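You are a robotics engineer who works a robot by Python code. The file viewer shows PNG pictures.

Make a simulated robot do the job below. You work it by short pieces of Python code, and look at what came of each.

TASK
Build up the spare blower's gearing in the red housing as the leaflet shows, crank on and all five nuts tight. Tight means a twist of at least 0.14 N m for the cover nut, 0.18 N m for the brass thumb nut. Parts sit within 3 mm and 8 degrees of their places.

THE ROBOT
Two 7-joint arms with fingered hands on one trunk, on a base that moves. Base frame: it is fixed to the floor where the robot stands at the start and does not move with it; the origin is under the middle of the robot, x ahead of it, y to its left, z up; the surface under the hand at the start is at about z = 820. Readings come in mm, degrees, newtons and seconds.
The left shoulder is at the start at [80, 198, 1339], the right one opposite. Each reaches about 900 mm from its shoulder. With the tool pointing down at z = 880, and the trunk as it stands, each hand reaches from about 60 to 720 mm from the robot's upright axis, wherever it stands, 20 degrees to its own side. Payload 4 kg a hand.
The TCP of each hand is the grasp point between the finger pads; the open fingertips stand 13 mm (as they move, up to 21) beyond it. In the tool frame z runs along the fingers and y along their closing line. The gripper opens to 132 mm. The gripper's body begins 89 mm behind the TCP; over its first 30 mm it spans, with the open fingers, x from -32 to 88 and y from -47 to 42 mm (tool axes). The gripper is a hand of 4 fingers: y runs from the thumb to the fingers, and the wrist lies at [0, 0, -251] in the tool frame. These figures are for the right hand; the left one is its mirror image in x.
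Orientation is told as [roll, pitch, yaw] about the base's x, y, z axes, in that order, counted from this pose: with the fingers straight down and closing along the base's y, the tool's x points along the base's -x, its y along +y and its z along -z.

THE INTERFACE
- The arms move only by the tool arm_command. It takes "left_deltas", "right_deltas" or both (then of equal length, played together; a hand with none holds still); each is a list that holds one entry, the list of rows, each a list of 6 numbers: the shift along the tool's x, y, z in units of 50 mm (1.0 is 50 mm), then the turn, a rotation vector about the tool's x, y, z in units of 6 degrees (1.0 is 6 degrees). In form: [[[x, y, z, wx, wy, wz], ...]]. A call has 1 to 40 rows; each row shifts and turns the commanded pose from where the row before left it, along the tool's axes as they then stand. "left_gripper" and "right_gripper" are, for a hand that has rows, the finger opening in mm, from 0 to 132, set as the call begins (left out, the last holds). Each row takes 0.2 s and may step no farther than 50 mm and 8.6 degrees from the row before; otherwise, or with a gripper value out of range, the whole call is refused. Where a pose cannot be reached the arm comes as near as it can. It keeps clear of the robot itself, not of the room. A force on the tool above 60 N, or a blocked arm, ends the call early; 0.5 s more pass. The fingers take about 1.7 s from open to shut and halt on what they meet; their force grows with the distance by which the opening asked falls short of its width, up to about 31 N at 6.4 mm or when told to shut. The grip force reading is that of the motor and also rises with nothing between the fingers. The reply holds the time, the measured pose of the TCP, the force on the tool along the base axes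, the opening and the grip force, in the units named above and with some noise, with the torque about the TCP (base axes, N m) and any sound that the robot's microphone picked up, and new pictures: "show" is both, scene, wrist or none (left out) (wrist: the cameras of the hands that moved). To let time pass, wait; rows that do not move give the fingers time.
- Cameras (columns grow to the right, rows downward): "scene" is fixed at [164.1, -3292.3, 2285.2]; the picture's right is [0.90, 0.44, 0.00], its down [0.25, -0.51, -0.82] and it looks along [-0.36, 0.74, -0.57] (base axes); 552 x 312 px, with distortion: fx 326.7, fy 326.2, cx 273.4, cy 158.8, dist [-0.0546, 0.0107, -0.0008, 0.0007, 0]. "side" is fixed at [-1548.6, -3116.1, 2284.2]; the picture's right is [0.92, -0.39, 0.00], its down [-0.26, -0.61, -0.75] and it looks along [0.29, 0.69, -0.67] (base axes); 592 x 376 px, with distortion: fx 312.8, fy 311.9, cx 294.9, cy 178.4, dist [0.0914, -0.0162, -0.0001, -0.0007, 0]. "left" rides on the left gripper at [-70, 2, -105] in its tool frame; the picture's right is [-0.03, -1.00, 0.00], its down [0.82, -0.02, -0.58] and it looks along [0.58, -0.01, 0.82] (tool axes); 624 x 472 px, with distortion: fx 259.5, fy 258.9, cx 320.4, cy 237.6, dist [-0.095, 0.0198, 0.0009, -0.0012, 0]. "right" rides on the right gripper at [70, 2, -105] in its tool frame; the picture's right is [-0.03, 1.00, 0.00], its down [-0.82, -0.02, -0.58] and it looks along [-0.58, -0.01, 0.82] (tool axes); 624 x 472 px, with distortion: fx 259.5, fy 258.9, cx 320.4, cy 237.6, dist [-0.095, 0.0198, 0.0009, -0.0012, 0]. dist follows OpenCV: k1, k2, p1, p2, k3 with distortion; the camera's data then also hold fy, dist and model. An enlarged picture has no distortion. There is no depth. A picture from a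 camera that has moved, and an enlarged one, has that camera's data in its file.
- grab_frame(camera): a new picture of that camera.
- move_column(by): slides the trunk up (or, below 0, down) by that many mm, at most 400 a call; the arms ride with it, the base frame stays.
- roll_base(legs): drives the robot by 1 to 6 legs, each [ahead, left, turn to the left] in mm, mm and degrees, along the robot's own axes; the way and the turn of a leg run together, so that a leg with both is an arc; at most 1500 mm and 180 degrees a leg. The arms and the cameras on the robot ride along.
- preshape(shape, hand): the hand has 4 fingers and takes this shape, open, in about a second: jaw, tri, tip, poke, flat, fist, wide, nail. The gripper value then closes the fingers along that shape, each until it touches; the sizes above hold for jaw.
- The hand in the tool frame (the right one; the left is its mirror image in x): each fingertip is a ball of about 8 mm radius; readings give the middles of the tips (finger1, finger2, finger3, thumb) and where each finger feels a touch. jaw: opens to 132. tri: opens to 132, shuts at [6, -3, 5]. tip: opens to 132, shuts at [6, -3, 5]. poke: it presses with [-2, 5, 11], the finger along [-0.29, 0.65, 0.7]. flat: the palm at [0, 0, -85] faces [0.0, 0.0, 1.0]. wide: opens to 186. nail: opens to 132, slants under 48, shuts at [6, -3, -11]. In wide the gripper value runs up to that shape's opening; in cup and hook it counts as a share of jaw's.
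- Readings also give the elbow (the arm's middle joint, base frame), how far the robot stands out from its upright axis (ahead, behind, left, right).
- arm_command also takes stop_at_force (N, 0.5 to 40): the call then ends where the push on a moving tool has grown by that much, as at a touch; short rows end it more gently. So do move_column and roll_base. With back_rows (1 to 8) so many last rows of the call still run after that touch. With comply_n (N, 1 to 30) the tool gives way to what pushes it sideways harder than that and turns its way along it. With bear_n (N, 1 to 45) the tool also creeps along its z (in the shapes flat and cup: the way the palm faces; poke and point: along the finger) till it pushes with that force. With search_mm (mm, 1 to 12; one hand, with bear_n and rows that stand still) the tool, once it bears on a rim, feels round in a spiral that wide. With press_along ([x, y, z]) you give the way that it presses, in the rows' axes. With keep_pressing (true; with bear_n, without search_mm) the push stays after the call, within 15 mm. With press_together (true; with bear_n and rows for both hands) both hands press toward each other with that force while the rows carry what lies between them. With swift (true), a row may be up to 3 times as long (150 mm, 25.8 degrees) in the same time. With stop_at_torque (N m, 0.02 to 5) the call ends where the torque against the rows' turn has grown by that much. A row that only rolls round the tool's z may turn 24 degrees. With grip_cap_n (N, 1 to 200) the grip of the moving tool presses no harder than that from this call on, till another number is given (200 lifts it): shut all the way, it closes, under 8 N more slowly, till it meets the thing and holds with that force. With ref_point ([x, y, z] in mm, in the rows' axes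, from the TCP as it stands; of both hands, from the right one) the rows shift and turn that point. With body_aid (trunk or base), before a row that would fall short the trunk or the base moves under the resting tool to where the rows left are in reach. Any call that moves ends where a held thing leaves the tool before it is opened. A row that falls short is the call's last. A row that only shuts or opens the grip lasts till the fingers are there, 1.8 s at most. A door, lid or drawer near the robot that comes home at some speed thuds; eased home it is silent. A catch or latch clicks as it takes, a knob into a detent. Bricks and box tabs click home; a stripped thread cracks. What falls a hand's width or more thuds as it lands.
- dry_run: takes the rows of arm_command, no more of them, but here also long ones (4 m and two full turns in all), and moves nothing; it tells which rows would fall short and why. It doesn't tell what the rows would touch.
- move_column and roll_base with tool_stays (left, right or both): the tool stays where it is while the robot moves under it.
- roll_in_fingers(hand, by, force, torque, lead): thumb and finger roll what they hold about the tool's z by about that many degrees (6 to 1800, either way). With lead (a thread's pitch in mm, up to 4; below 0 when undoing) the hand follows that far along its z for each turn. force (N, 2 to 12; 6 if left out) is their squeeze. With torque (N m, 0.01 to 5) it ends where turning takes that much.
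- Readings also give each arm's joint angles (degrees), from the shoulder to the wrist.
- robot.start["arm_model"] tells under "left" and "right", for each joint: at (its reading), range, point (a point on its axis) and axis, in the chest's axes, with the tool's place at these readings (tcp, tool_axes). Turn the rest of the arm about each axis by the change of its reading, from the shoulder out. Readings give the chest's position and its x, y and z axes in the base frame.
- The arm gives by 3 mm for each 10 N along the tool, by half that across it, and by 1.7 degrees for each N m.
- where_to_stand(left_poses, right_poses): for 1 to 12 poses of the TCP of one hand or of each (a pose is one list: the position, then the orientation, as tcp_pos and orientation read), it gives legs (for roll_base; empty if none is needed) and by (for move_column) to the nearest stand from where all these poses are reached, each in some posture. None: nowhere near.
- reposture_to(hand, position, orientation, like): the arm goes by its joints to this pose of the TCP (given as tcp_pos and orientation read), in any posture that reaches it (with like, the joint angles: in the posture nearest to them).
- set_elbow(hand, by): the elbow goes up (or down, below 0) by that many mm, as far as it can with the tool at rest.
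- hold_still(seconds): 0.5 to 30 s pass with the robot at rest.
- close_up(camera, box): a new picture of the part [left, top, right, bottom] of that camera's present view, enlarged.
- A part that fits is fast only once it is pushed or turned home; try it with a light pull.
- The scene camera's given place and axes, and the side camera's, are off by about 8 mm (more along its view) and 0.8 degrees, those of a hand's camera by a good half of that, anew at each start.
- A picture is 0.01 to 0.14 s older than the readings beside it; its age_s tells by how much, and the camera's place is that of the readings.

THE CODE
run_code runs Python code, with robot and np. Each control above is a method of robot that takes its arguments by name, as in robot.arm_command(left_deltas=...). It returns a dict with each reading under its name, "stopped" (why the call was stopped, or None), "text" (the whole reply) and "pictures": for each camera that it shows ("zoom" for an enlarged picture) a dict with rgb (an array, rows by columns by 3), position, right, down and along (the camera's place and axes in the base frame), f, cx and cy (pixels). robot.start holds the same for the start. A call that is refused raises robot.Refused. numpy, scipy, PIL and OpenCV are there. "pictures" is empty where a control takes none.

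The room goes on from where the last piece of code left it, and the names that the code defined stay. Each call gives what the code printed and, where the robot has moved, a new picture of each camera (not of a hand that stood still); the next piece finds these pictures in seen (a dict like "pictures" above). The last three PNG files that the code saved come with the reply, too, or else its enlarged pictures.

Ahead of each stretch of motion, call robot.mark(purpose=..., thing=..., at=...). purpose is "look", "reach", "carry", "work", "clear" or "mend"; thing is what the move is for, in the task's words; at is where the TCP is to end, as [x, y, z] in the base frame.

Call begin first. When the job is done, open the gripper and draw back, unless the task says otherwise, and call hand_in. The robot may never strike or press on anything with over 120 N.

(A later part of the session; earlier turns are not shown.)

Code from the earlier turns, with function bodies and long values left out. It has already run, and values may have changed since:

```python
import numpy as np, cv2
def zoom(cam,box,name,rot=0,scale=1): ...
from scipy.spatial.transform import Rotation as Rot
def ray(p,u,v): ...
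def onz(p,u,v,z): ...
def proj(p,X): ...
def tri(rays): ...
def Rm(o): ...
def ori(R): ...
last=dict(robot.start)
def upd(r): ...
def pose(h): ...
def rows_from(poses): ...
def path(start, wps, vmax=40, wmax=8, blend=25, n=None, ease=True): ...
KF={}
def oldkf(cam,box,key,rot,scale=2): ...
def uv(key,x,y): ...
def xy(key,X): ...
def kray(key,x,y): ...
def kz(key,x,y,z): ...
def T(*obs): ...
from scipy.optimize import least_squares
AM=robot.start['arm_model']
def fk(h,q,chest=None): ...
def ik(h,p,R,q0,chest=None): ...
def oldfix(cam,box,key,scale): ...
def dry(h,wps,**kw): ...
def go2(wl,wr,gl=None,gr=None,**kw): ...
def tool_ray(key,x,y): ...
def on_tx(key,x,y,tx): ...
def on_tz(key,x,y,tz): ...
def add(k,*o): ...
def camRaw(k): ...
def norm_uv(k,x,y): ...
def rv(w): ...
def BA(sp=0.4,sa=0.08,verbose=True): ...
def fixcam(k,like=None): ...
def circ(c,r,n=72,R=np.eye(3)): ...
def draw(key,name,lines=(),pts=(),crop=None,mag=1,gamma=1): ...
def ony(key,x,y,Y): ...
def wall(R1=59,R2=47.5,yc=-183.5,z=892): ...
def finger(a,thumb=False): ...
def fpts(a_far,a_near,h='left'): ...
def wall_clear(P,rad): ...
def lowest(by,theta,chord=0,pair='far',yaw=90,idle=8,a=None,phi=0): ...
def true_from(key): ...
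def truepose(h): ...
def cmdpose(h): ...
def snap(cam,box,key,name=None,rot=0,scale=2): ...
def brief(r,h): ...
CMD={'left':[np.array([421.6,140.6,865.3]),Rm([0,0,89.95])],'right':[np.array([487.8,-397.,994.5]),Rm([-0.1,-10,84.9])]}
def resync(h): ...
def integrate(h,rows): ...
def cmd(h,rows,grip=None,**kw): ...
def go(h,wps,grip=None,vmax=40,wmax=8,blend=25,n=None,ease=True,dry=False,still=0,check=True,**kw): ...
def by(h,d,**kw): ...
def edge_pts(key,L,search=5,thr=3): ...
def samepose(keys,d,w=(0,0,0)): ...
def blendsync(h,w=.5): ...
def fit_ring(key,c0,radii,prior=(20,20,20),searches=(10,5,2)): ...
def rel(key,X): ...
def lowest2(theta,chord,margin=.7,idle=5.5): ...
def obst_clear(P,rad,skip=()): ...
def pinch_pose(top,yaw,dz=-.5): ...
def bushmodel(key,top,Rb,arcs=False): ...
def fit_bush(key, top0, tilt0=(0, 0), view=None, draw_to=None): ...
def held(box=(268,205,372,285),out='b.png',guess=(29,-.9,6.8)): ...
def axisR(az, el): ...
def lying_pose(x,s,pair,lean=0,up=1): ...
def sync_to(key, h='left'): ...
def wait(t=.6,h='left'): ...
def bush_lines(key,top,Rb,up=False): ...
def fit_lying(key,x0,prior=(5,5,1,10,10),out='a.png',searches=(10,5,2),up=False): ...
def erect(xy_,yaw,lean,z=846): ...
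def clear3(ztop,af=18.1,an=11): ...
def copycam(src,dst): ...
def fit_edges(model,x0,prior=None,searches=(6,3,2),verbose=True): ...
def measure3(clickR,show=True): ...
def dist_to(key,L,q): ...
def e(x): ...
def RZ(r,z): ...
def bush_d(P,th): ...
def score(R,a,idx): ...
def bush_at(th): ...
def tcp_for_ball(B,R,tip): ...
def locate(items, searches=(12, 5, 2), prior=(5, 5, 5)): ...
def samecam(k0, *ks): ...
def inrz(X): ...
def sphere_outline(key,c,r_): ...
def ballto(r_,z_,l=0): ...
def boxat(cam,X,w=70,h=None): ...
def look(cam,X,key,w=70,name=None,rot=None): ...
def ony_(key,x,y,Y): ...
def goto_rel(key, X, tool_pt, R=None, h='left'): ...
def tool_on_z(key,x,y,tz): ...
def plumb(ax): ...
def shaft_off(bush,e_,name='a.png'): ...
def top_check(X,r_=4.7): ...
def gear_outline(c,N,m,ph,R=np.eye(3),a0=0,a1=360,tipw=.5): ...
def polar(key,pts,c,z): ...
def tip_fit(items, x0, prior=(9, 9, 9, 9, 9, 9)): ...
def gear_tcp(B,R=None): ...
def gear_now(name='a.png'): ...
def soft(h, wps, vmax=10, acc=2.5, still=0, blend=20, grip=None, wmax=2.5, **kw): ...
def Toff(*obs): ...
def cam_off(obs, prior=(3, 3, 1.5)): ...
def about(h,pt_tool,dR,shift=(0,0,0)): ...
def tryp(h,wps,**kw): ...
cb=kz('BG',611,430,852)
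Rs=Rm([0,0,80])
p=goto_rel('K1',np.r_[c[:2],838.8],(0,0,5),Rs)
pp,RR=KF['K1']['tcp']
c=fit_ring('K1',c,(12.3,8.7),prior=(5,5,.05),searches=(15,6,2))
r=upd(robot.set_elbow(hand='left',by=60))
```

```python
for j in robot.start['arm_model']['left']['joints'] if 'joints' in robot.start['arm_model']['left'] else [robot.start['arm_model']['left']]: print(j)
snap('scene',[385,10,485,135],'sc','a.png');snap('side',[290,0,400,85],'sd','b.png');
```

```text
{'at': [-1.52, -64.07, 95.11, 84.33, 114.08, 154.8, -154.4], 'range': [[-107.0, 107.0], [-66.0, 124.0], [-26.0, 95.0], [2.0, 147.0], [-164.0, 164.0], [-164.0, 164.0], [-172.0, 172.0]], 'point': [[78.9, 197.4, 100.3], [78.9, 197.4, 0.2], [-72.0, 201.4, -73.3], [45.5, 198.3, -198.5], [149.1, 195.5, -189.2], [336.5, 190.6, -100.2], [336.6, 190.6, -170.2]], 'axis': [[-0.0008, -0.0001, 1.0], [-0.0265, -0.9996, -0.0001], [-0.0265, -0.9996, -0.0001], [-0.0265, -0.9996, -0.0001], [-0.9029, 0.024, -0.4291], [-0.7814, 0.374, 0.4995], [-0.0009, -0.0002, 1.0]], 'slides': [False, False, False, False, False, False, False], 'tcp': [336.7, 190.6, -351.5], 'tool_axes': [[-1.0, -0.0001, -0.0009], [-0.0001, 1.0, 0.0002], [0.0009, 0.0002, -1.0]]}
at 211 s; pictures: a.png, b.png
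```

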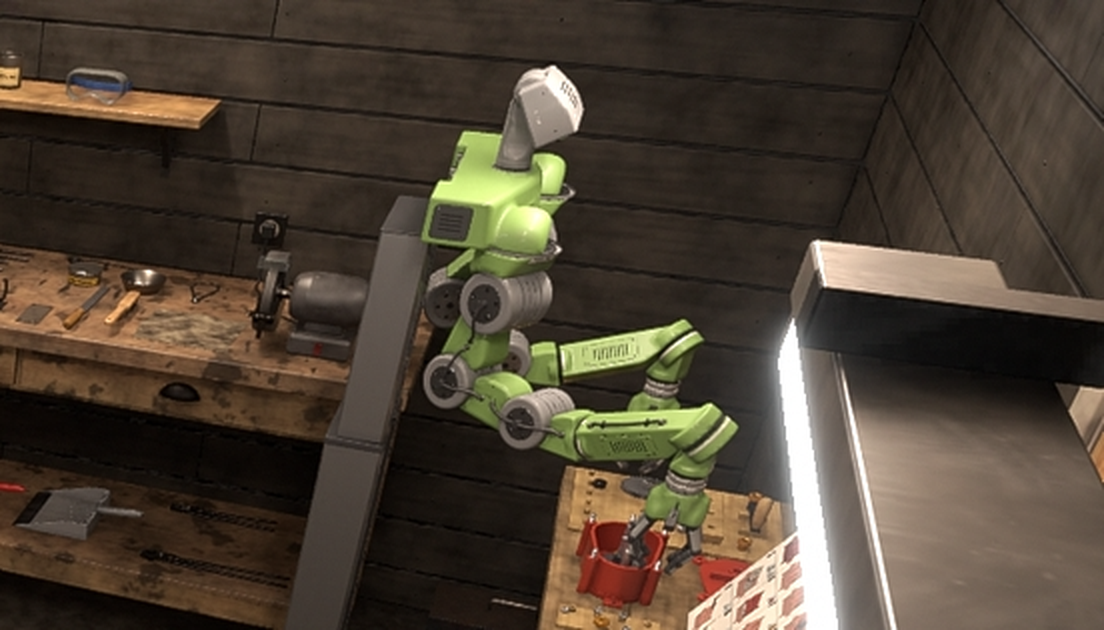

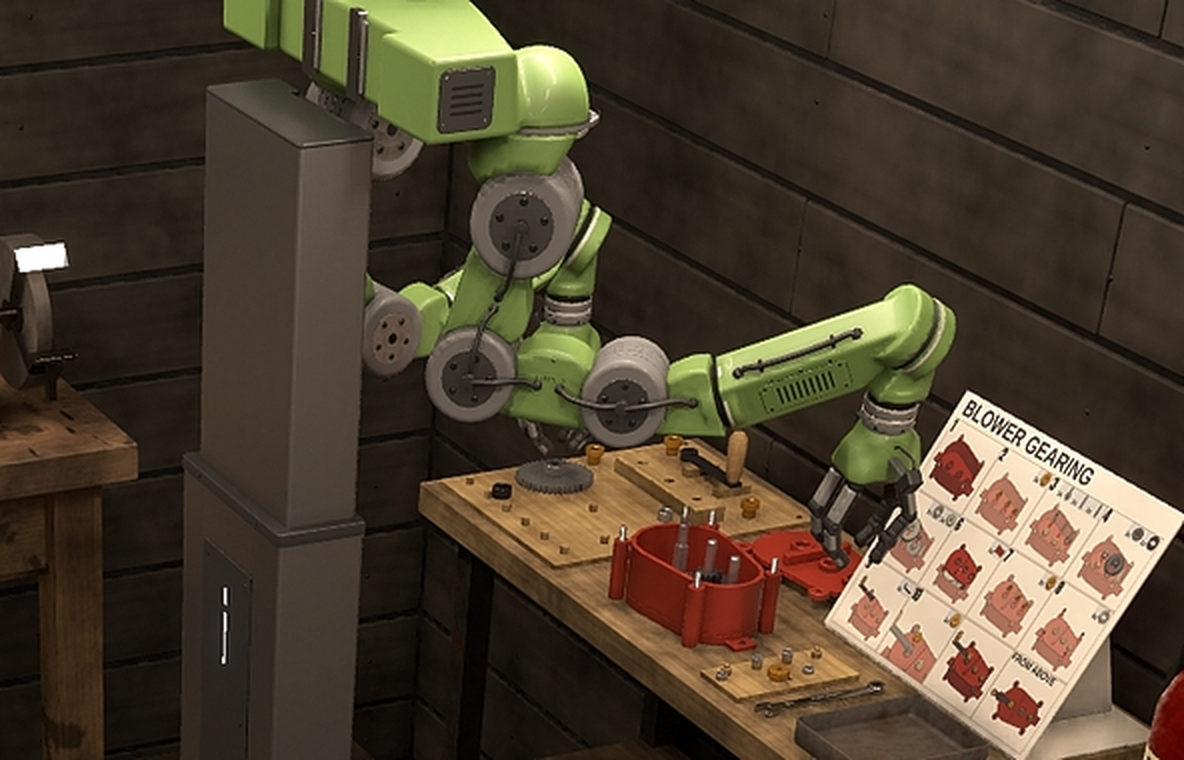

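```python
def ik2(h,p,R,q2,q0):
    rg=np.array(AM[h]['range']);q0=np.array(q0,float);q0[1]=q2;q0=np.clip(q0,rg[:,0]+.01,rg[:,1]-.01)
    def f(q):
        a,b,_=fk(h,q);return np.r_[a-p,np.degrees(Rot.from_matrix(b.T@R).as_rotvec())*3,(q[1]-q2)*1,(q-q0)*0.001]
    s=least_squares(f,q0,bounds=(rg[:,0],rg[:,1]));return s.x,np.linalg.norm(s.fun[:7])
q0=last['left_joint angles']
for P_ in[(461,236,911),(412,281,844),(504,303,853),(458,-92,880)]:
    for q2 in(-39,-25,-15,-5):
        q,e_=ik2('left',np.array(P_),Rm([0,0,82]),q2,q0);pts=fk('left',q)[2];print(P_,q.round(0),round(e_,1),'j3',pts[2].round(0),'elbow',pts[3].round(0))
```

```text
(461, 236, 911) [  7. -39.  77.  70. 127. 139. -68.] 0.0 j3 [  31.  183. 1210.] elbow [ 162.  199. 1100.]
(461, 236, 911) [  7. -25.  53.  89. 110. 160. -85.] 0.0 j3 [  65.  187. 1188.] elbow [ 175.  201. 1056.]
(461, 236, 911) [  7. -21.  45.  95. 106. 164. -89.] 6.9 j3 [  76.  188. 1184.] elbow [ 177.  201. 1045.]
(461, 236, 911) [  7. -18.  38. 100. 106. 164. -89.] 15.6 j3 [  84.  189. 1181.] elbow [ 175.  201. 1036.]
(412, 281, 844) [ 17. -39.  58.  84. 134. 129. -72.] 0.0 j3 [  35.  165. 1210.] elbow [ 120.  191. 1063.]
(412, 281, 844) [ 17. -25.  33. 101. 125. 141. -80.] 0.0 j3 [  68.  175. 1188.] elbow [ 126.  193. 1027.]
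(412, 281, 844) [ 17. -15.  15. 112. 120. 148. -86.] 0.0 j3 [  94.  183. 1178.] elbow [ 130.  194. 1010.]
(412, 281, 844) [ 17.  -5.  -3. 123. 116. 153. -89.] 0.0 j3 [ 122.  191. 1173.] elbow [ 132.  195. 1002.]
(504, 303, 853) [ 16. -33.  95.  26. 147. 105. -57.] 6.9 j3 [  48.  170. 1199.] elbow [ 207.  216. 1152.]
(504, 303, 853) [ 16. -25.  72.  51. 139. 121. -66.] 0.0 j3 [  68.  176. 1188.] elbow [ 209.  217. 1099.]
(504, 303, 853) [ 16. -15.  49.  72. 131. 133. -74.] 0.0 j3 [  94.  184. 1178.] elbow [ 212.  218. 1058.]
(504, 303, 853) [ 16.  -5.  28.  87. 124. 143. -80.] 0.0 j3 [ 122.  192. 1173.] elbow [ 217.  219. 1033.]
(458, -92, 880) [-42. -22.  94.  19. 146. 106.   0.] 20.0 j3 [  89.  238. 1184.] elbow [ 216.  124. 1166.]
(458, -92, 880) [-42. -18.  90.  19. 145. 109.  -1.] 8.1 j3 [  97.  231. 1181.] elbow [ 224.  117. 1163.]
(458, -92, 880) [-42. -15.  82.  28. 141. 116.  -5.] 0.0 j3 [ 104.  225. 1178.] elbow [ 229.  113. 1144.]
(458, -92, 880) [-42.  -5.  50.  62. 129. 136. -17.] 0.0 j3 [ 125.  206. 1173.] elbow [ 232.  110. 1079.]
at 211 s; pictures: none, as the robot has not moved
```

```python
r=upd(robot.set_elbow(hand='left',by=-45));brief(r,'left');print(r['left_elbow'],r['left_joint angles'],r['chest position'])
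resync('left')
def j3(h='left'): return fk(h,last[h+'_joint angles'])[2][2].round(0)
print(j3())
robot.mark(purpose='reach',thing='black spacer',at=[412,281,844])
p=np.array([412,281.2,843.8])
if last['left_joint angles'][1]>-31:
    go('left',[((445,255,885),Rs),(p+[0,0,30],None),(p+[0,0,16],None)],vmax=20,blend=10,still=2)
    print(last['left_joint angles'],j3())
    snap('left',[265,155,385,255],'K1');pp,RR=KF['K1']['tcp']
    c=fit_ring('K1',np.array([412.3,281.3,843]),(12.6,8.7),prior=(5,5,.05),searches=(15,6,2));print(RR.T@(c-pp),last['left_elbow'])
    draw('K1','a.png',[circ(c,12.6),circ(c,8.7)],gamma=.7)
```

```text
t 212.0 stop: None | left [460.0, 235.9, 910.9] [-0.1, 0.0, 82.1] F [-0.4, 0.0, 0.0] T [-0.01, -0.01, 0.01] w 19.8 gf 0.1
   > stops so far: 1
[162.5, 200.2, 1092.5] [7.1, -38.7, 76.4, 72.3, 124.7, 142.0, -70.4] [56.5, 0.0, 1334.4]
[  31.  184. 1204.]
at 212 s; pictures: scene, side
```

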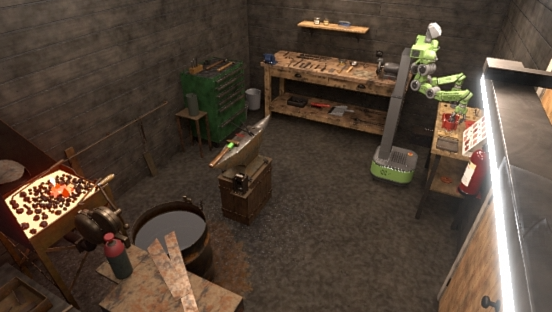

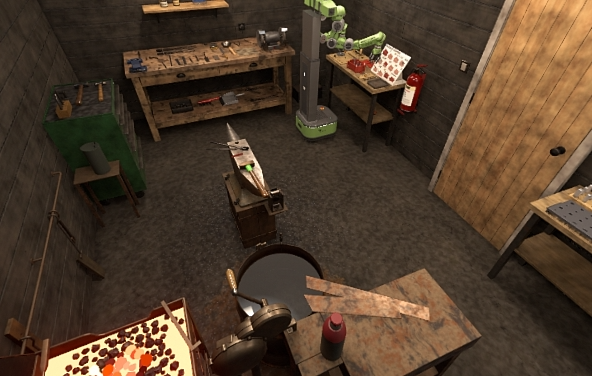

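```python
q0=np.array(last['left_joint angles']);Ph=np.array([412,281.2,880.])
q1,e_=ik2('left',Ph,Rs,-17,q0);print(q1.round(1),e_)
for t in np.linspace(0,1,6): a_,b_,pts=fk('left',q0*(1-t)+q1*t);print(a_.round(0),ori(b_).round(0),pts[2].round(0))
if e_<1:
    try:
        r=upd(robot.reposture_to(hand='left',position=[float(v) for v in Ph],orientation=[0,0,80],like=[float(v) for v in q1]));brief(r,'left');print(r['left_joint angles'],j3(),r['chest position']);resync('left')
    except robot.Refused as ex: print('refused',ex)
```

```text
[  16.9  -19.7   27.4  111.   105.7  164.  -101.2] 3.6382769843164007
[459. 237. 912.] [-0.  0. 82.] [  31.  184. 1204.]
[450. 248. 901.] [ 0. -0. 81.] [  41.  182. 1197.]
[441. 258. 893.] [ 0. -0. 81.] [  50.  181. 1191.]
[431. 267. 886.] [ 0. -0. 81.] [  60.  180. 1185.]
[422. 275. 881.] [ 0. -0. 80.] [  71.  180. 1181.]
[412. 281. 879.] [-1. -0. 80.] [  81.  181. 1177.]
at 212 s; pictures: none, as the robot has not moved
```

```python
Ph=np.array([412,281.2,868.])
for q2 in(-20,-22,-24):
    q1,e_=ik2('left',Ph,Rs,q2,[17,-25,33,101,125,141,-80]);print(q1.round(1),round(e_,2),fk('left',q1)[2][2].round(0))
q1,e_=ik2('left',Ph,Rs,-21,[17,-25,33,101,125,141,-80])
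if e_<1:
    try:
        r=upd(robot.reposture_to(hand='left',position=[float(v) for v in Ph],orientation=[0,0,80],like=[float(v) for v in q1]));brief(r,'left');print(r['left_joint angles'],j3(),r['chest position']);resync('left')
    except robot.Refused as ex: print('refused',ex)
```

```text
[ 16.9 -20.   27.4 109.2 110.7 158.6 -96.2] 0.0 [  81.  181. 1177.]
[ 16.9 -22.   30.8 107.  112.7 156.3 -94.2] 0.0 [  75.  179. 1179.]
[ 16.9 -24.   34.3 104.8 114.7 154.1 -92.2] 0.0 [  70.  178. 1181.]
t 213.8 stop: stopped (right hand): the arm was blocked; the commanded pose is now the measured one | left [420.6, 276.5, 871.6] [-0.1, 0.0, 80.2] F [-0.5, 0.1, 0.3] T [-0.01, -0.01, -0.02] w 19.8 gf 0.1
   > the left upper arm leant on something, up to 39 N
   > stops so far: 2
   > stopped (right hand): the arm was blocked; the commanded pose is now the measured one
[15.6, -42.8, 68.8, 80.3, 129.9, 134.7, -75.4] [  27.  166. 1207.] [57.5, -0.6, 1330.4]
at 214 s; pictures: scene, left, side
```

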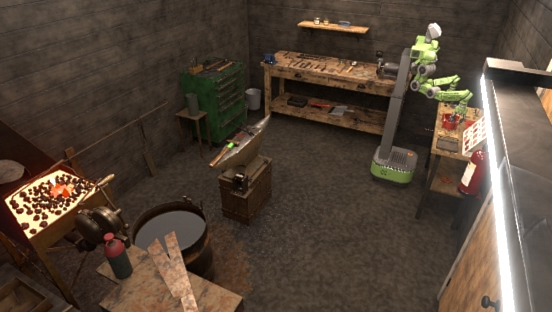

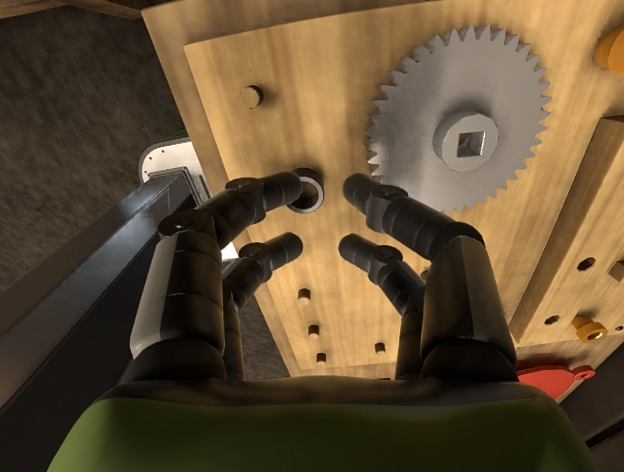

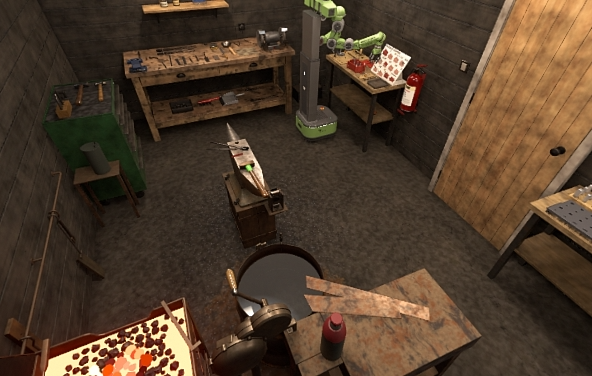

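```python
print(last['right_tcp_pos'],last['right_orientation'],last['right_joint angles'],j3('right'))
robot.mark(purpose='mend',thing='black spacer',at=[421,277,872])
r=upd(robot.roll_base(legs=[[0,90,0]],tool_stays='both'));brief(r,'left');brief(r,'right')
print(r['left_joint angles'],j3(),r['chest position'],r['robot x, y, heading'],r['right_joint angles'])
resync('left');resync('right')
```

```text
[486.4, -397.1, 994.5] [0.0, -9.9, 84.9] [35.1, -15.4, 90.0, 38.1, 118.9, 160.4, -96.7] [ 100. -173. 1169.]
t 214.8 stop: None | left [421.2, 277.3, 872.0] [-0.2, -0.2, 80.4] F [0.4, 0.2, -0.4] T [-0.01, -0.03, 0.02] w 19.8 gf 0.1
   > the left upper arm leant on something, up to 51 N
   > hardest press of base, trunk or arm so far: 51 N
   > stops so far: 2
   > cut short: leg 1
t 214.8 stop: None | right [486.3, -397.5, 994.9] [-0.1, -9.9, 84.7] F [-0.4, -0.1, 0.4] T [0.0, 0.01, 0.0] w 25.1 gf 0.0
   > the left upper arm leant on something, up to 51 N
   > hardest press of base, trunk or arm so far: 51 N
   > stops so far: 2
   > cut short: leg 1
[15.4, -42.9, 68.8, 80.5, 129.8, 134.7, -75.1] [  26.  168. 1208.] [57.3, 0.6, 1331.1] [56.6, 3.0, -0.0] [35.3, -15.0, 89.9, 37.7, 118.9, 160.4, -96.9]
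at 215 s; hardest press of base, trunk or arm so far: 51 N; pictures: scene, side
```

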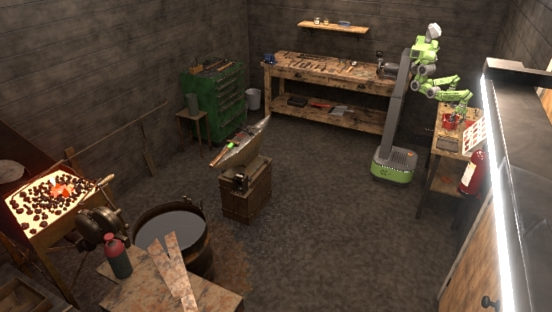

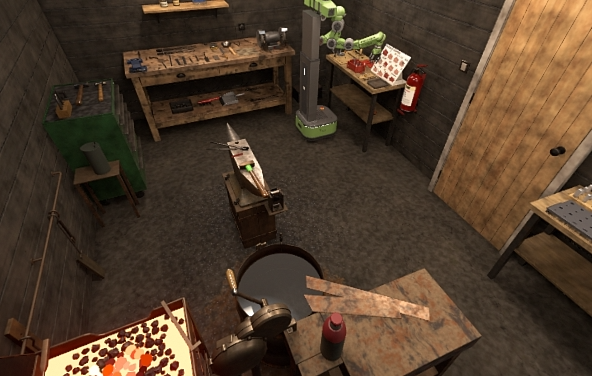

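```python
robot.mark(purpose='mend',thing='left arm off the column',at=[470,200,900])
print(tryp('left',[((470,200,900),Rs)],vmax=20))
r=go('left',[((470,200,900),Rs)],vmax=20,check=False,still=1)
print(r['left_joint angles'],j3(),r['chest position'])
```

```text
(7, 'every row is in reach')
t 215.4 stop: stopped in row 1 (left hand): the arm was blocked (upper arm on the robot's body); the commanded pose is now the measured one | left [421.7, 277.8, 871.5] [-0.2, -0.1, 80.3] F [0.3, 0.2, 0.3] T [-0.01, 0.02, -0.01] w 19.8 gf 0.0
   > the left upper arm leant on something, up to 24 N
   > hardest press of base, trunk or arm so far: 51 N
   > stops so far: 3
   > stopped in row 1 (left hand): the arm was blocked (upper arm on the robot's body); the commanded pose is now the measured one
   resynced
   cmd [421.81 278.27 871.71] [-0.2 -0.1 80.3] cam [422.07 279.37 872.21] tips [[-18.3, 18.0, 5.5], [17.8, 17.7, 5.6], [18.0, -17.9, 5.2], [-18.2, -17.5, 4.7]]
[15.4, -42.7, 68.8, 80.2, 129.7, 134.8, -75.3] [  27.  168. 1208.] [57.4, 1.0, 1331.1]
at 215 s; hardest press of base, trunk or arm so far: 51 N; pictures: scene, side
```

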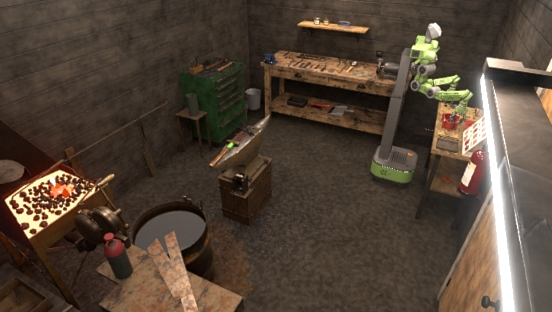

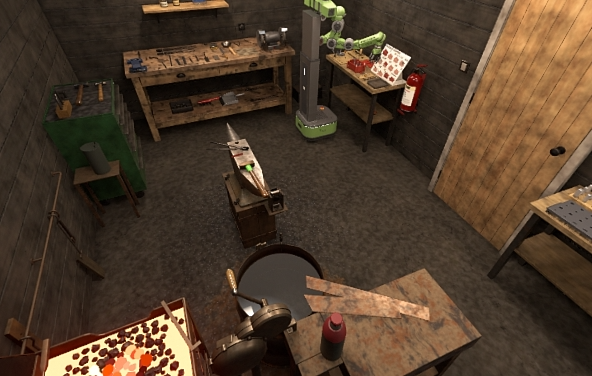

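```python
r=go('left',[(CMD['left'][0]+[30,-34,14],Rs)],n=1,check=False)
print(r['left_joint angles'],j3(),r['chest position'])
```

```text
t 215.9 stop: stopped in row 1 (left hand): the arm was blocked (arm near the robot's body); the commanded pose is now the measured one | left [421.6, 277.7, 871.6] [-0.2, -0.1, 80.3] F [0.5, 0.6, -1.1] T [0.0, -0.03, 0.0] w 19.8 gf 0.1
   > hardest press of base, trunk or arm so far: 51 N
   > stops so far: 4
   > stopped in row 1 (left hand): the arm was blocked (arm near the robot's body); the commanded pose is now the measured one
   resynced
   cmd [421.71 278.16 871.79] [-0.2 -0.1 80.3] cam [421.98 279.24 872.23] tips [[-18.3, 18.0, 5.5], [17.8, 17.7, 5.6], [18.0, -17.9, 5.2], [-18.2, -17.5, 4.7]]
[15.4, -42.7, 68.8, 80.2, 129.8, 134.8, -75.3] [  27.  168. 1208.] [57.4, 1.0, 1331.1]
at 216 s; hardest press of base, trunk or arm so far: 51 N; pictures: scene, side
```

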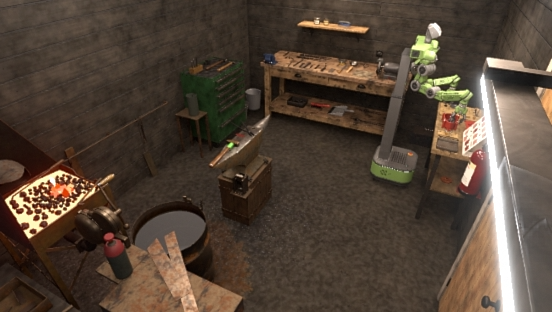

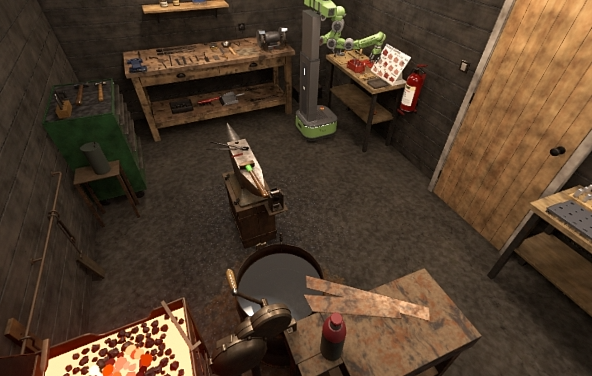

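```python
try:
    r=upd(robot.reposture_to(hand='left',position=[470.,195.,895.],orientation=[0,0,80]));brief(r,'left');print(r['left_joint angles'],j3(),r['chest position']);resync('left')
except robot.Refused as ex: print('refused',ex)
```

```text
t 217.2 stop: None | left [469.7, 194.2, 895.2] [0.1, -0.2, 79.9] F [0.1, 0.6, -0.3] T [0.02, 0.01, 0.03] w 19.8 gf 0.0
   > hardest press of base, trunk or arm so far: 51 N
   > stops so far: 4
[-0.9, -33.6, 69.9, 74.2, 123.5, 143.1, -65.6] [  44.  201. 1189.] [57.9, 2.4, 1328.8]
at 217 s; hardest press of base, trunk or arm so far: 51 N; pictures: scene, left, side
```

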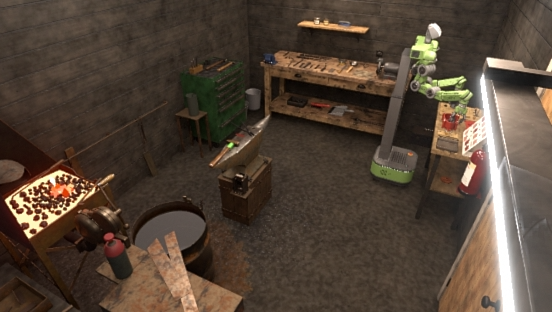

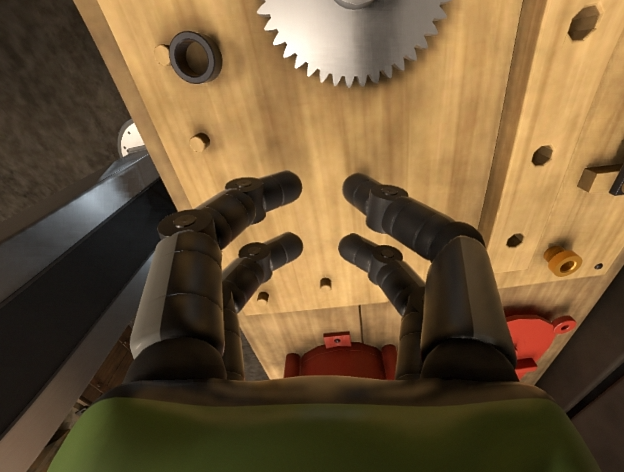

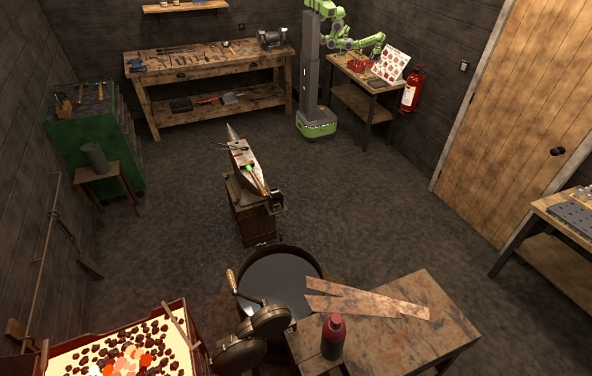

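```python
robot.mark(purpose='reach',thing='black spacer',at=[470,285,895])
r=upd(robot.roll_base(legs=[[0,90,0]],tool_stays='right'));brief(r,'left');brief(r,'right')
print(r['left_joint angles'],j3(),r['chest position'],r['robot x, y, heading'],r['right_joint angles'],j3('right'))
resync('left');resync('right')
```

```text
t 219.6 stop: None | left [470.7, 286.2, 893.2] [0.0, -0.1, 79.9] F [0.1, 0.8, 0.3] T [-0.02, -0.01, 0.0] w 19.8 gf 0.1
   > hardest press of base, trunk or arm so far: 51 N
   > stops so far: 4
t 219.6 stop: None | right [487.6, -395.7, 993.8] [0.0, -10.0, 84.8] F [-0.3, 0.5, -0.1] T [-0.03, 0.0, -0.01] w 25.1 gf 0.0
   > hardest press of base, trunk or arm so far: 51 N
   > stops so far: 4
[-0.8, -33.8, 69.8, 74.5, 123.7, 143.0, -65.6] [  43.  292. 1188.] [57.7, 93.6, 1327.3] [58.7, 91.2, -0.2] [44.1, 3.7, 78.5, 27.6, 121.8, 156.0, -102.5] [ 145. -112. 1160.]
at 220 s; hardest press of base, trunk or arm so far: 51 N; pictures: scene, left, side
```

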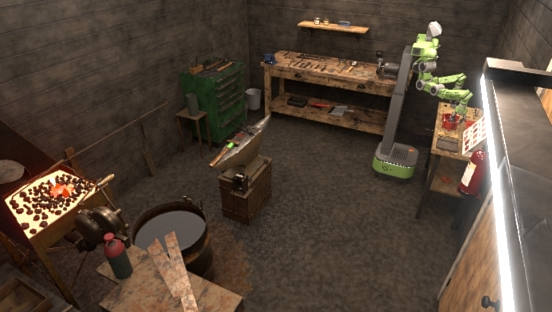

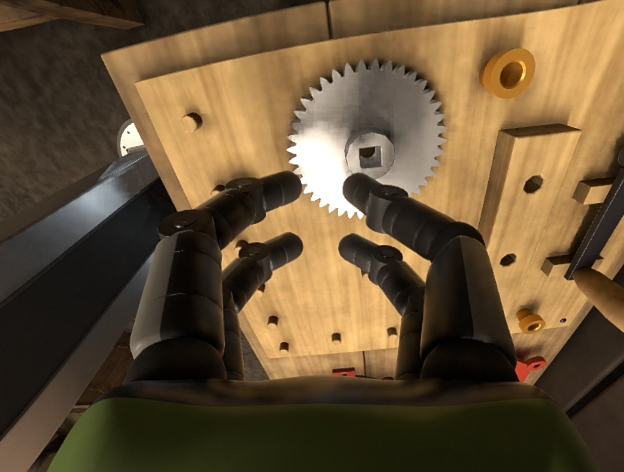

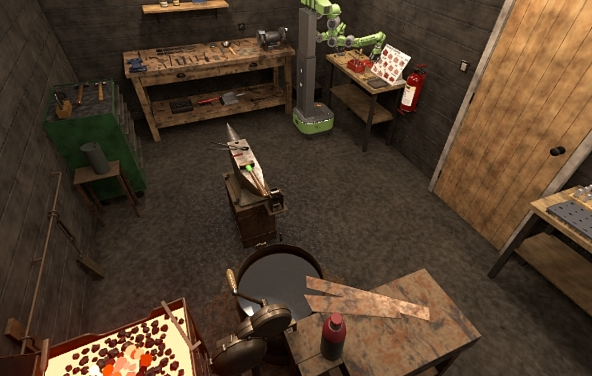

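```python
snap('left',[280,50,460,225],'BG2')
robot.mark(purpose='reach',thing='black spacer',at=[412,281,844])
p=np.array([412,281.2,843.8])
go('left',[(p+[3,0,36],Rs),(p+[0,0,17],None)],vmax=22,blend=10,still=2)
print(last['left_joint angles'],j3()-last['chest position'])
snap('left',[265,155,385,255],'K1');pp,RR=KF['K1']['tcp']
c=fit_ring('K1',np.array([412.3,281.3,843]),(12.6,8.7),prior=(5,5,.05),searches=(20,8,2));print(RR.T@(c-pp))
draw('K1','a.png',[circ(c,12.6),circ(c,8.7)],gamma=.7)
```

```text
t 221.0 stop: None | left [412.7, 280.2, 861.5] [0.1, -0.2, 79.9] F [0.0, -0.5, 0.0] T [0.0, -0.03, -0.01] w 19.8 gf 0.0
   > left_mean force: [0.17, 0.31, -0.26]
   > right_mean force: [-0.08, -0.07, 0.17]
   > hardest press of base, trunk or arm so far: 51 N
   > stops so far: 4
   cmd [412.  281.2 860.8] [ 0.  0. 80.] cam [413.28 281.04 862.68] tips [[-18.3, 18.0, 5.5], [17.8, 17.7, 5.6], [18.0, -17.9, 5.2], [-18.2, -17.5, 4.7]]
[-1.9, -44.3, 63.6, 86.5, 130.1, 134.1, -58.1] [ -38.5  201.7 -120.4]
   fit [412.01 280.71 843.  ] inliers 27 / 68
[ 0.67  1.15 19.68]
at 221 s; hardest press of base, trunk or arm so far: 51 N; pictures: scene, left, side, a.png
```

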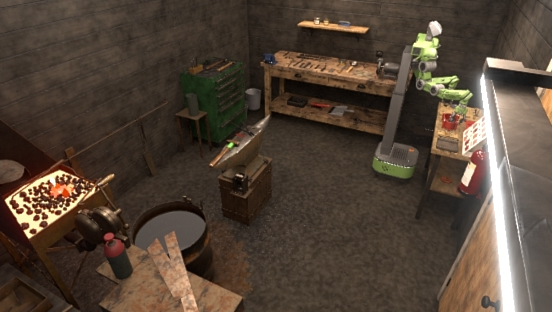

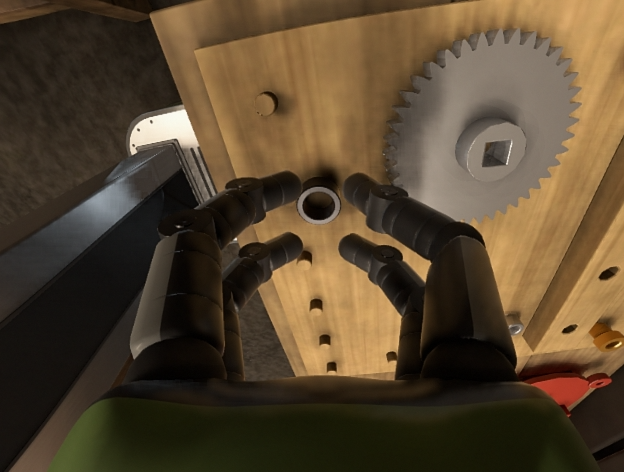

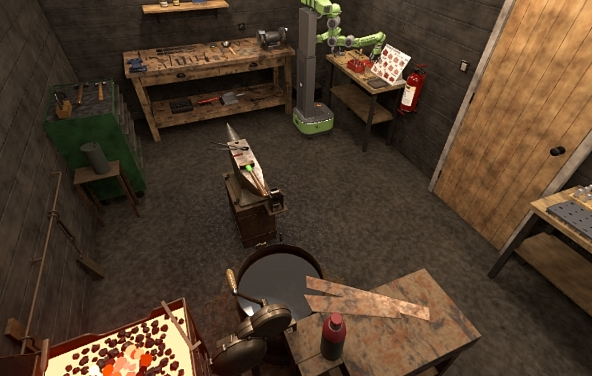

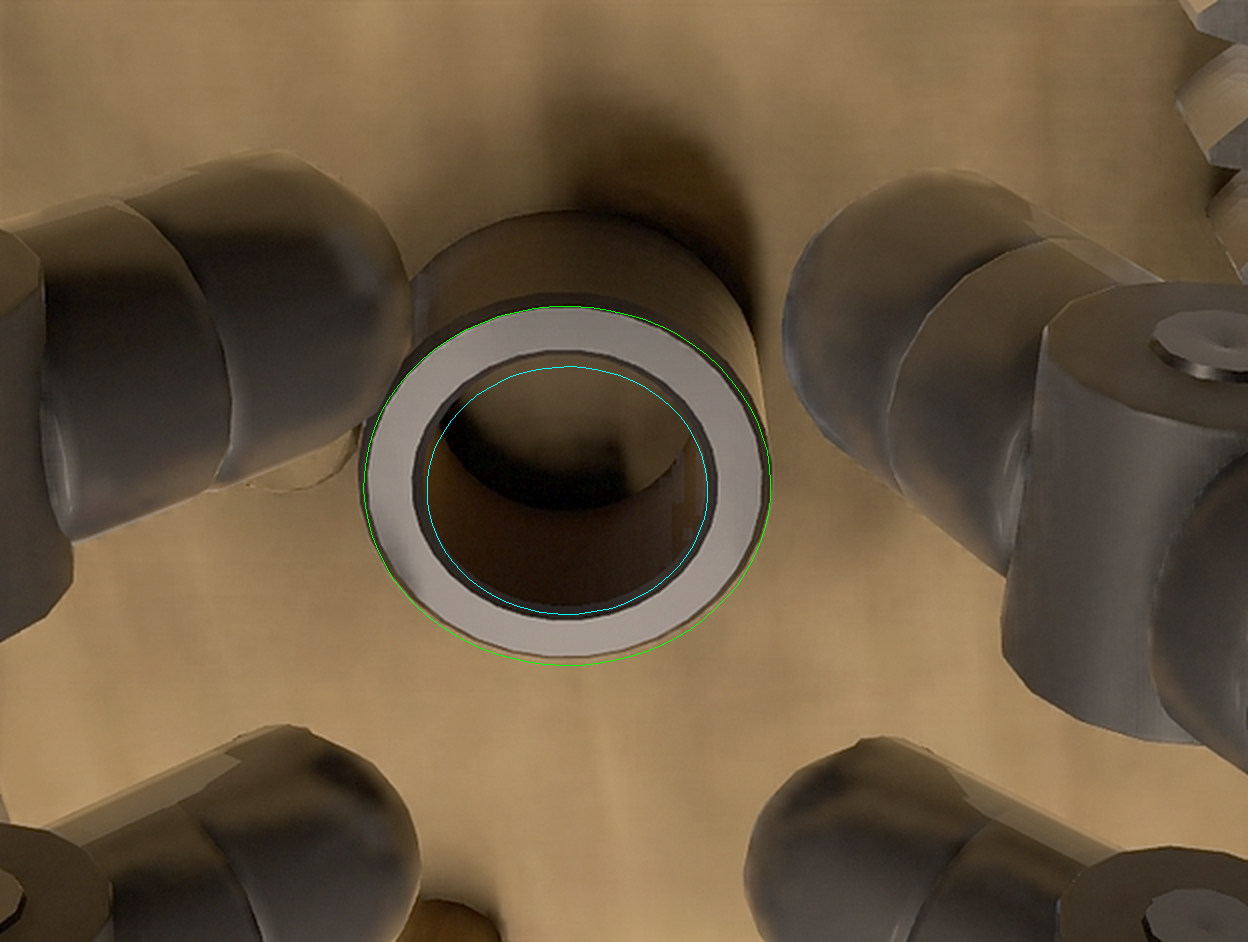

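```python
import inspect
print(last['text'][:2500])
from PIL import Image
for cam in ['left','right']:
    p=robot.grab_frame(camera=cam)['pictures'][cam]
    im=Image.fromarray(p['rgb']).resize((1248,944),Image.LANCZOS)
    if cam=='right': im=im.rotate(180)
    im.save(cam+'.png')
```

```text
t: 221.0
left_tcp_pos: [412.7, 280.2, 861.5]
left_orientation: [0.1, -0.2, 79.9]
left_wrist_force: [0.0, -0.5, 0.0]
left_mean force: [0.17, 0.31, -0.26]
left_ft_torque: [0.0, -0.03, -0.01]
left_width: 19.8
left_finger_force: 0.0
left_shape: tip
left_fingertips: [[-18.3, 18.0, 5.5], [17.8, 17.7, 5.6], [18.0, -17.9, 5.2], [-18.2, -17.5, 4.7]]
left_joint angles: [-1.9, -44.3, 63.6, 86.5, 130.1, 134.1, -58.1]
left_elbow: [108.5, 289.8, 1065.9]
right_tcp_pos: [487.8, -396.3, 995.5]
right_orientation: [-0.1, -10.1, 84.9]
right_wrist_force: [0.2, 0.3, 0.5]
right_mean force: [-0.08, -0.07, 0.17]
right_ft_torque: [-0.03, -0.04, 0.02]
right_width: 25.1
right_finger_force: 0.0
right_shape: jaw
right_fingertips: [[17.7, 21.2, 5.6], [-18.0, 21.3, 6.3], [-18.2, -20.0, 6.0], [18.2, -20.6, 4.7]]
right_joint angles: [44.0, 3.5, 77.6, 28.6, 122.3, 155.4, -102.0]
right_elbow: [265.2, -230.3, 1174.6]
left joints allow a turn about the tool's z of: [120.0, -250.0]
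trunk travel left (down, up): [-746.0, 94.0]
robot x, y, heading: [58.7, 90.9, -0.2]
stands out: [493.0, 275.0, 283.0, 605.0]
chest position: [55.5, 91.3, 1331.4]
chest axes: [[1.0, -0.0002, -0.0015], [0.0002, 1.0, 0.0009], [0.0015, -0.0009, 1.0]]
hardest press of base, trunk or arm so far: 51 N
stops so far: 4
at 221 s; hardest press of base, trunk or arm so far: 51 N; pictures: left.png, right.png
```

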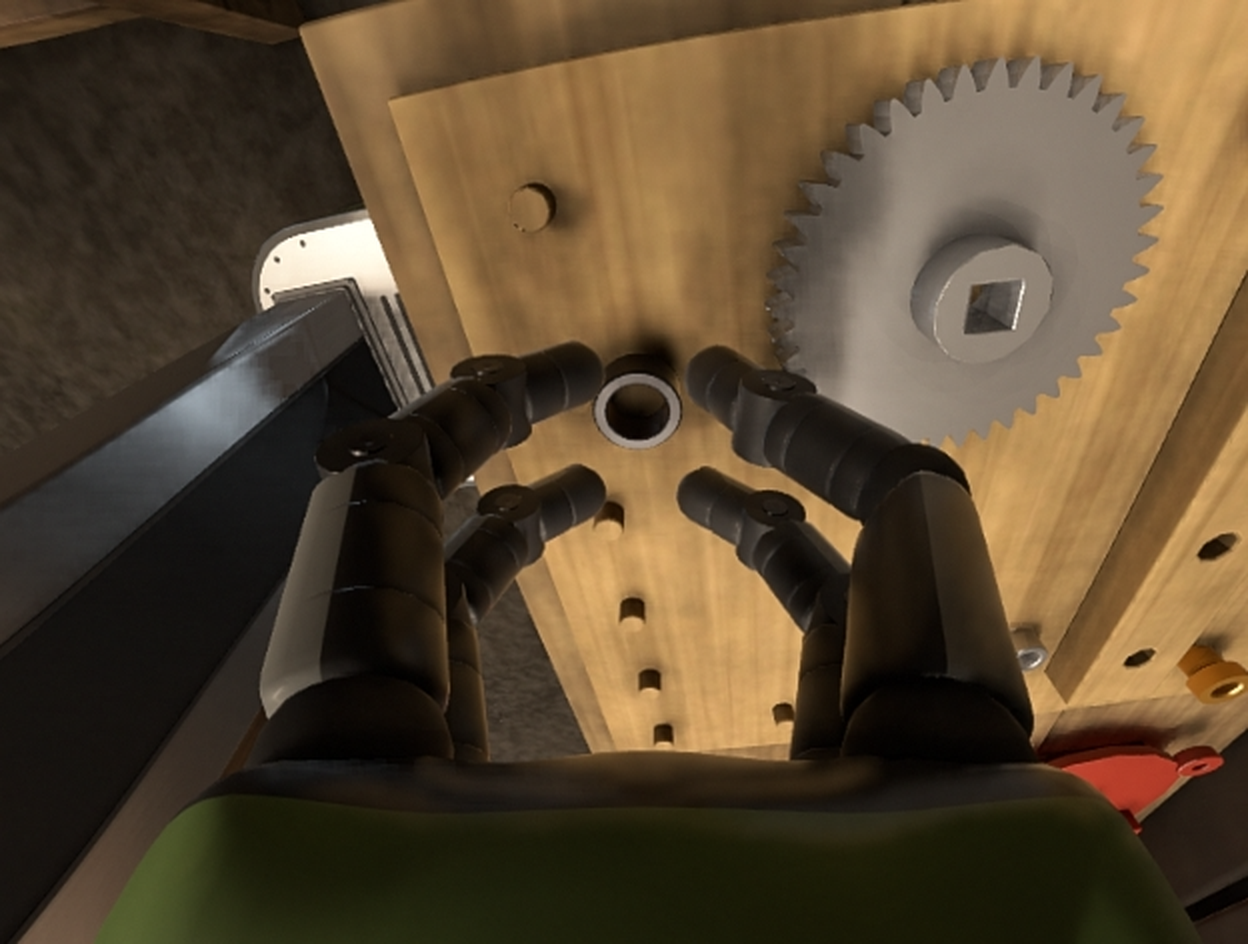

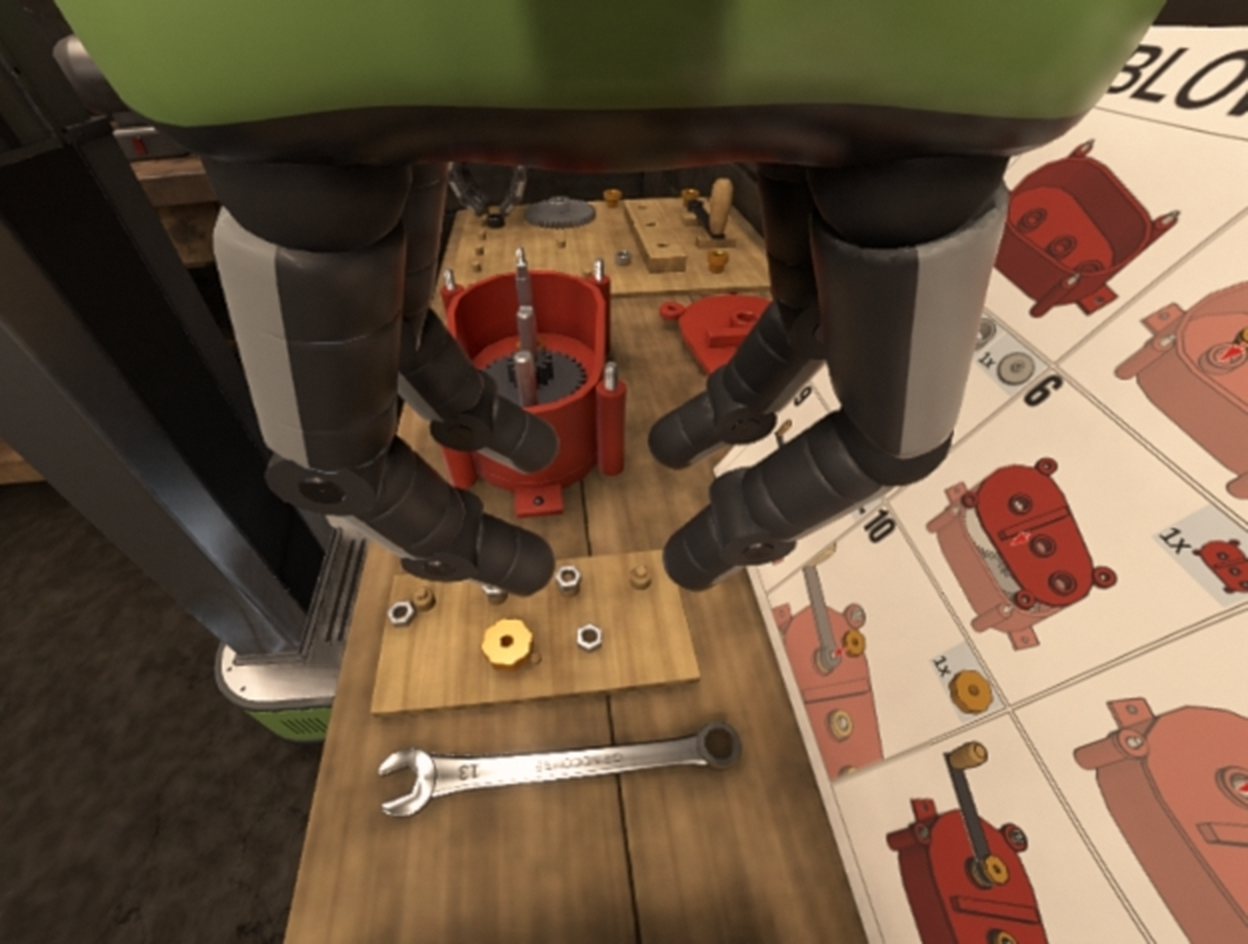

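```python
c=np.array([412.0,281.0,843.])
tgt=goto_rel('K1',np.r_[c[:2],838.8],(0,0,5));print(tgt)
robot.mark(purpose='reach',thing='black spacer',at=list(map(float,tgt)))
go('left',[(tgt,None)],vmax=8,stop_at_force=5)
cmd('left',[[0.]*6],grip=0,grip_cap_n=10)
look('left',c,'K2',w=90,name='a.png')
print(last.get('left_touch'))
```

```text
[410.72 281.16 841.92]
t 222.3 stop: None | left [410.0, 278.8, 842.5] [0.1, -0.2, 79.9] F [0.0, 0.3, -0.5] T [0.0, 0.01, -0.03] w 19.8 gf 0.1
   > hardest press of base, trunk or arm so far: 51 N
   > stops so far: 4
   cmd [410.72 281.16 841.92] [ 0.  0. 80.] cam [411.23 279.68 841.95] tips [[-18.3, 18.0, 5.5], [17.8, 17.7, 5.6], [18.0, -17.9, 5.2], [-18.2, -17.5, 4.7]]
t 223.6 stop: None | left [409.7, 278.7, 842.9] [0.1, -0.2, 79.9] F [-0.1, 0.7, 0.7] T [-0.03, 0.0, 0.03] w 0.0 gf 10.0
   > left_mean force: [0.22, 0.03, 0.27]
   > left_touch: [-, [13.0, 3.8, 5.2], [14.3, -4.0, 4.6], -]
   > right_mean force: [-0.04, -0.11, 0.1]
   > hardest press of base, trunk or arm so far: 51 N
   > stops so far: 4
   cmd [410.72 281.16 841.92] [ 0.  0. 80.] cam [410.98 279.61 842.32] tips [[-18.4, 8.2, 4.9], [18.0, 7.2, 5.2], [18.1, -8.2, 5.4], [-18.5, -5.6, 5.5]]
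[None, [13.0, 3.8, 5.2], [14.3, -4.0, 4.6], None]
at 224 s; hardest press of base, trunk or arm so far: 51 N; pictures: scene, left, side, a.png
```

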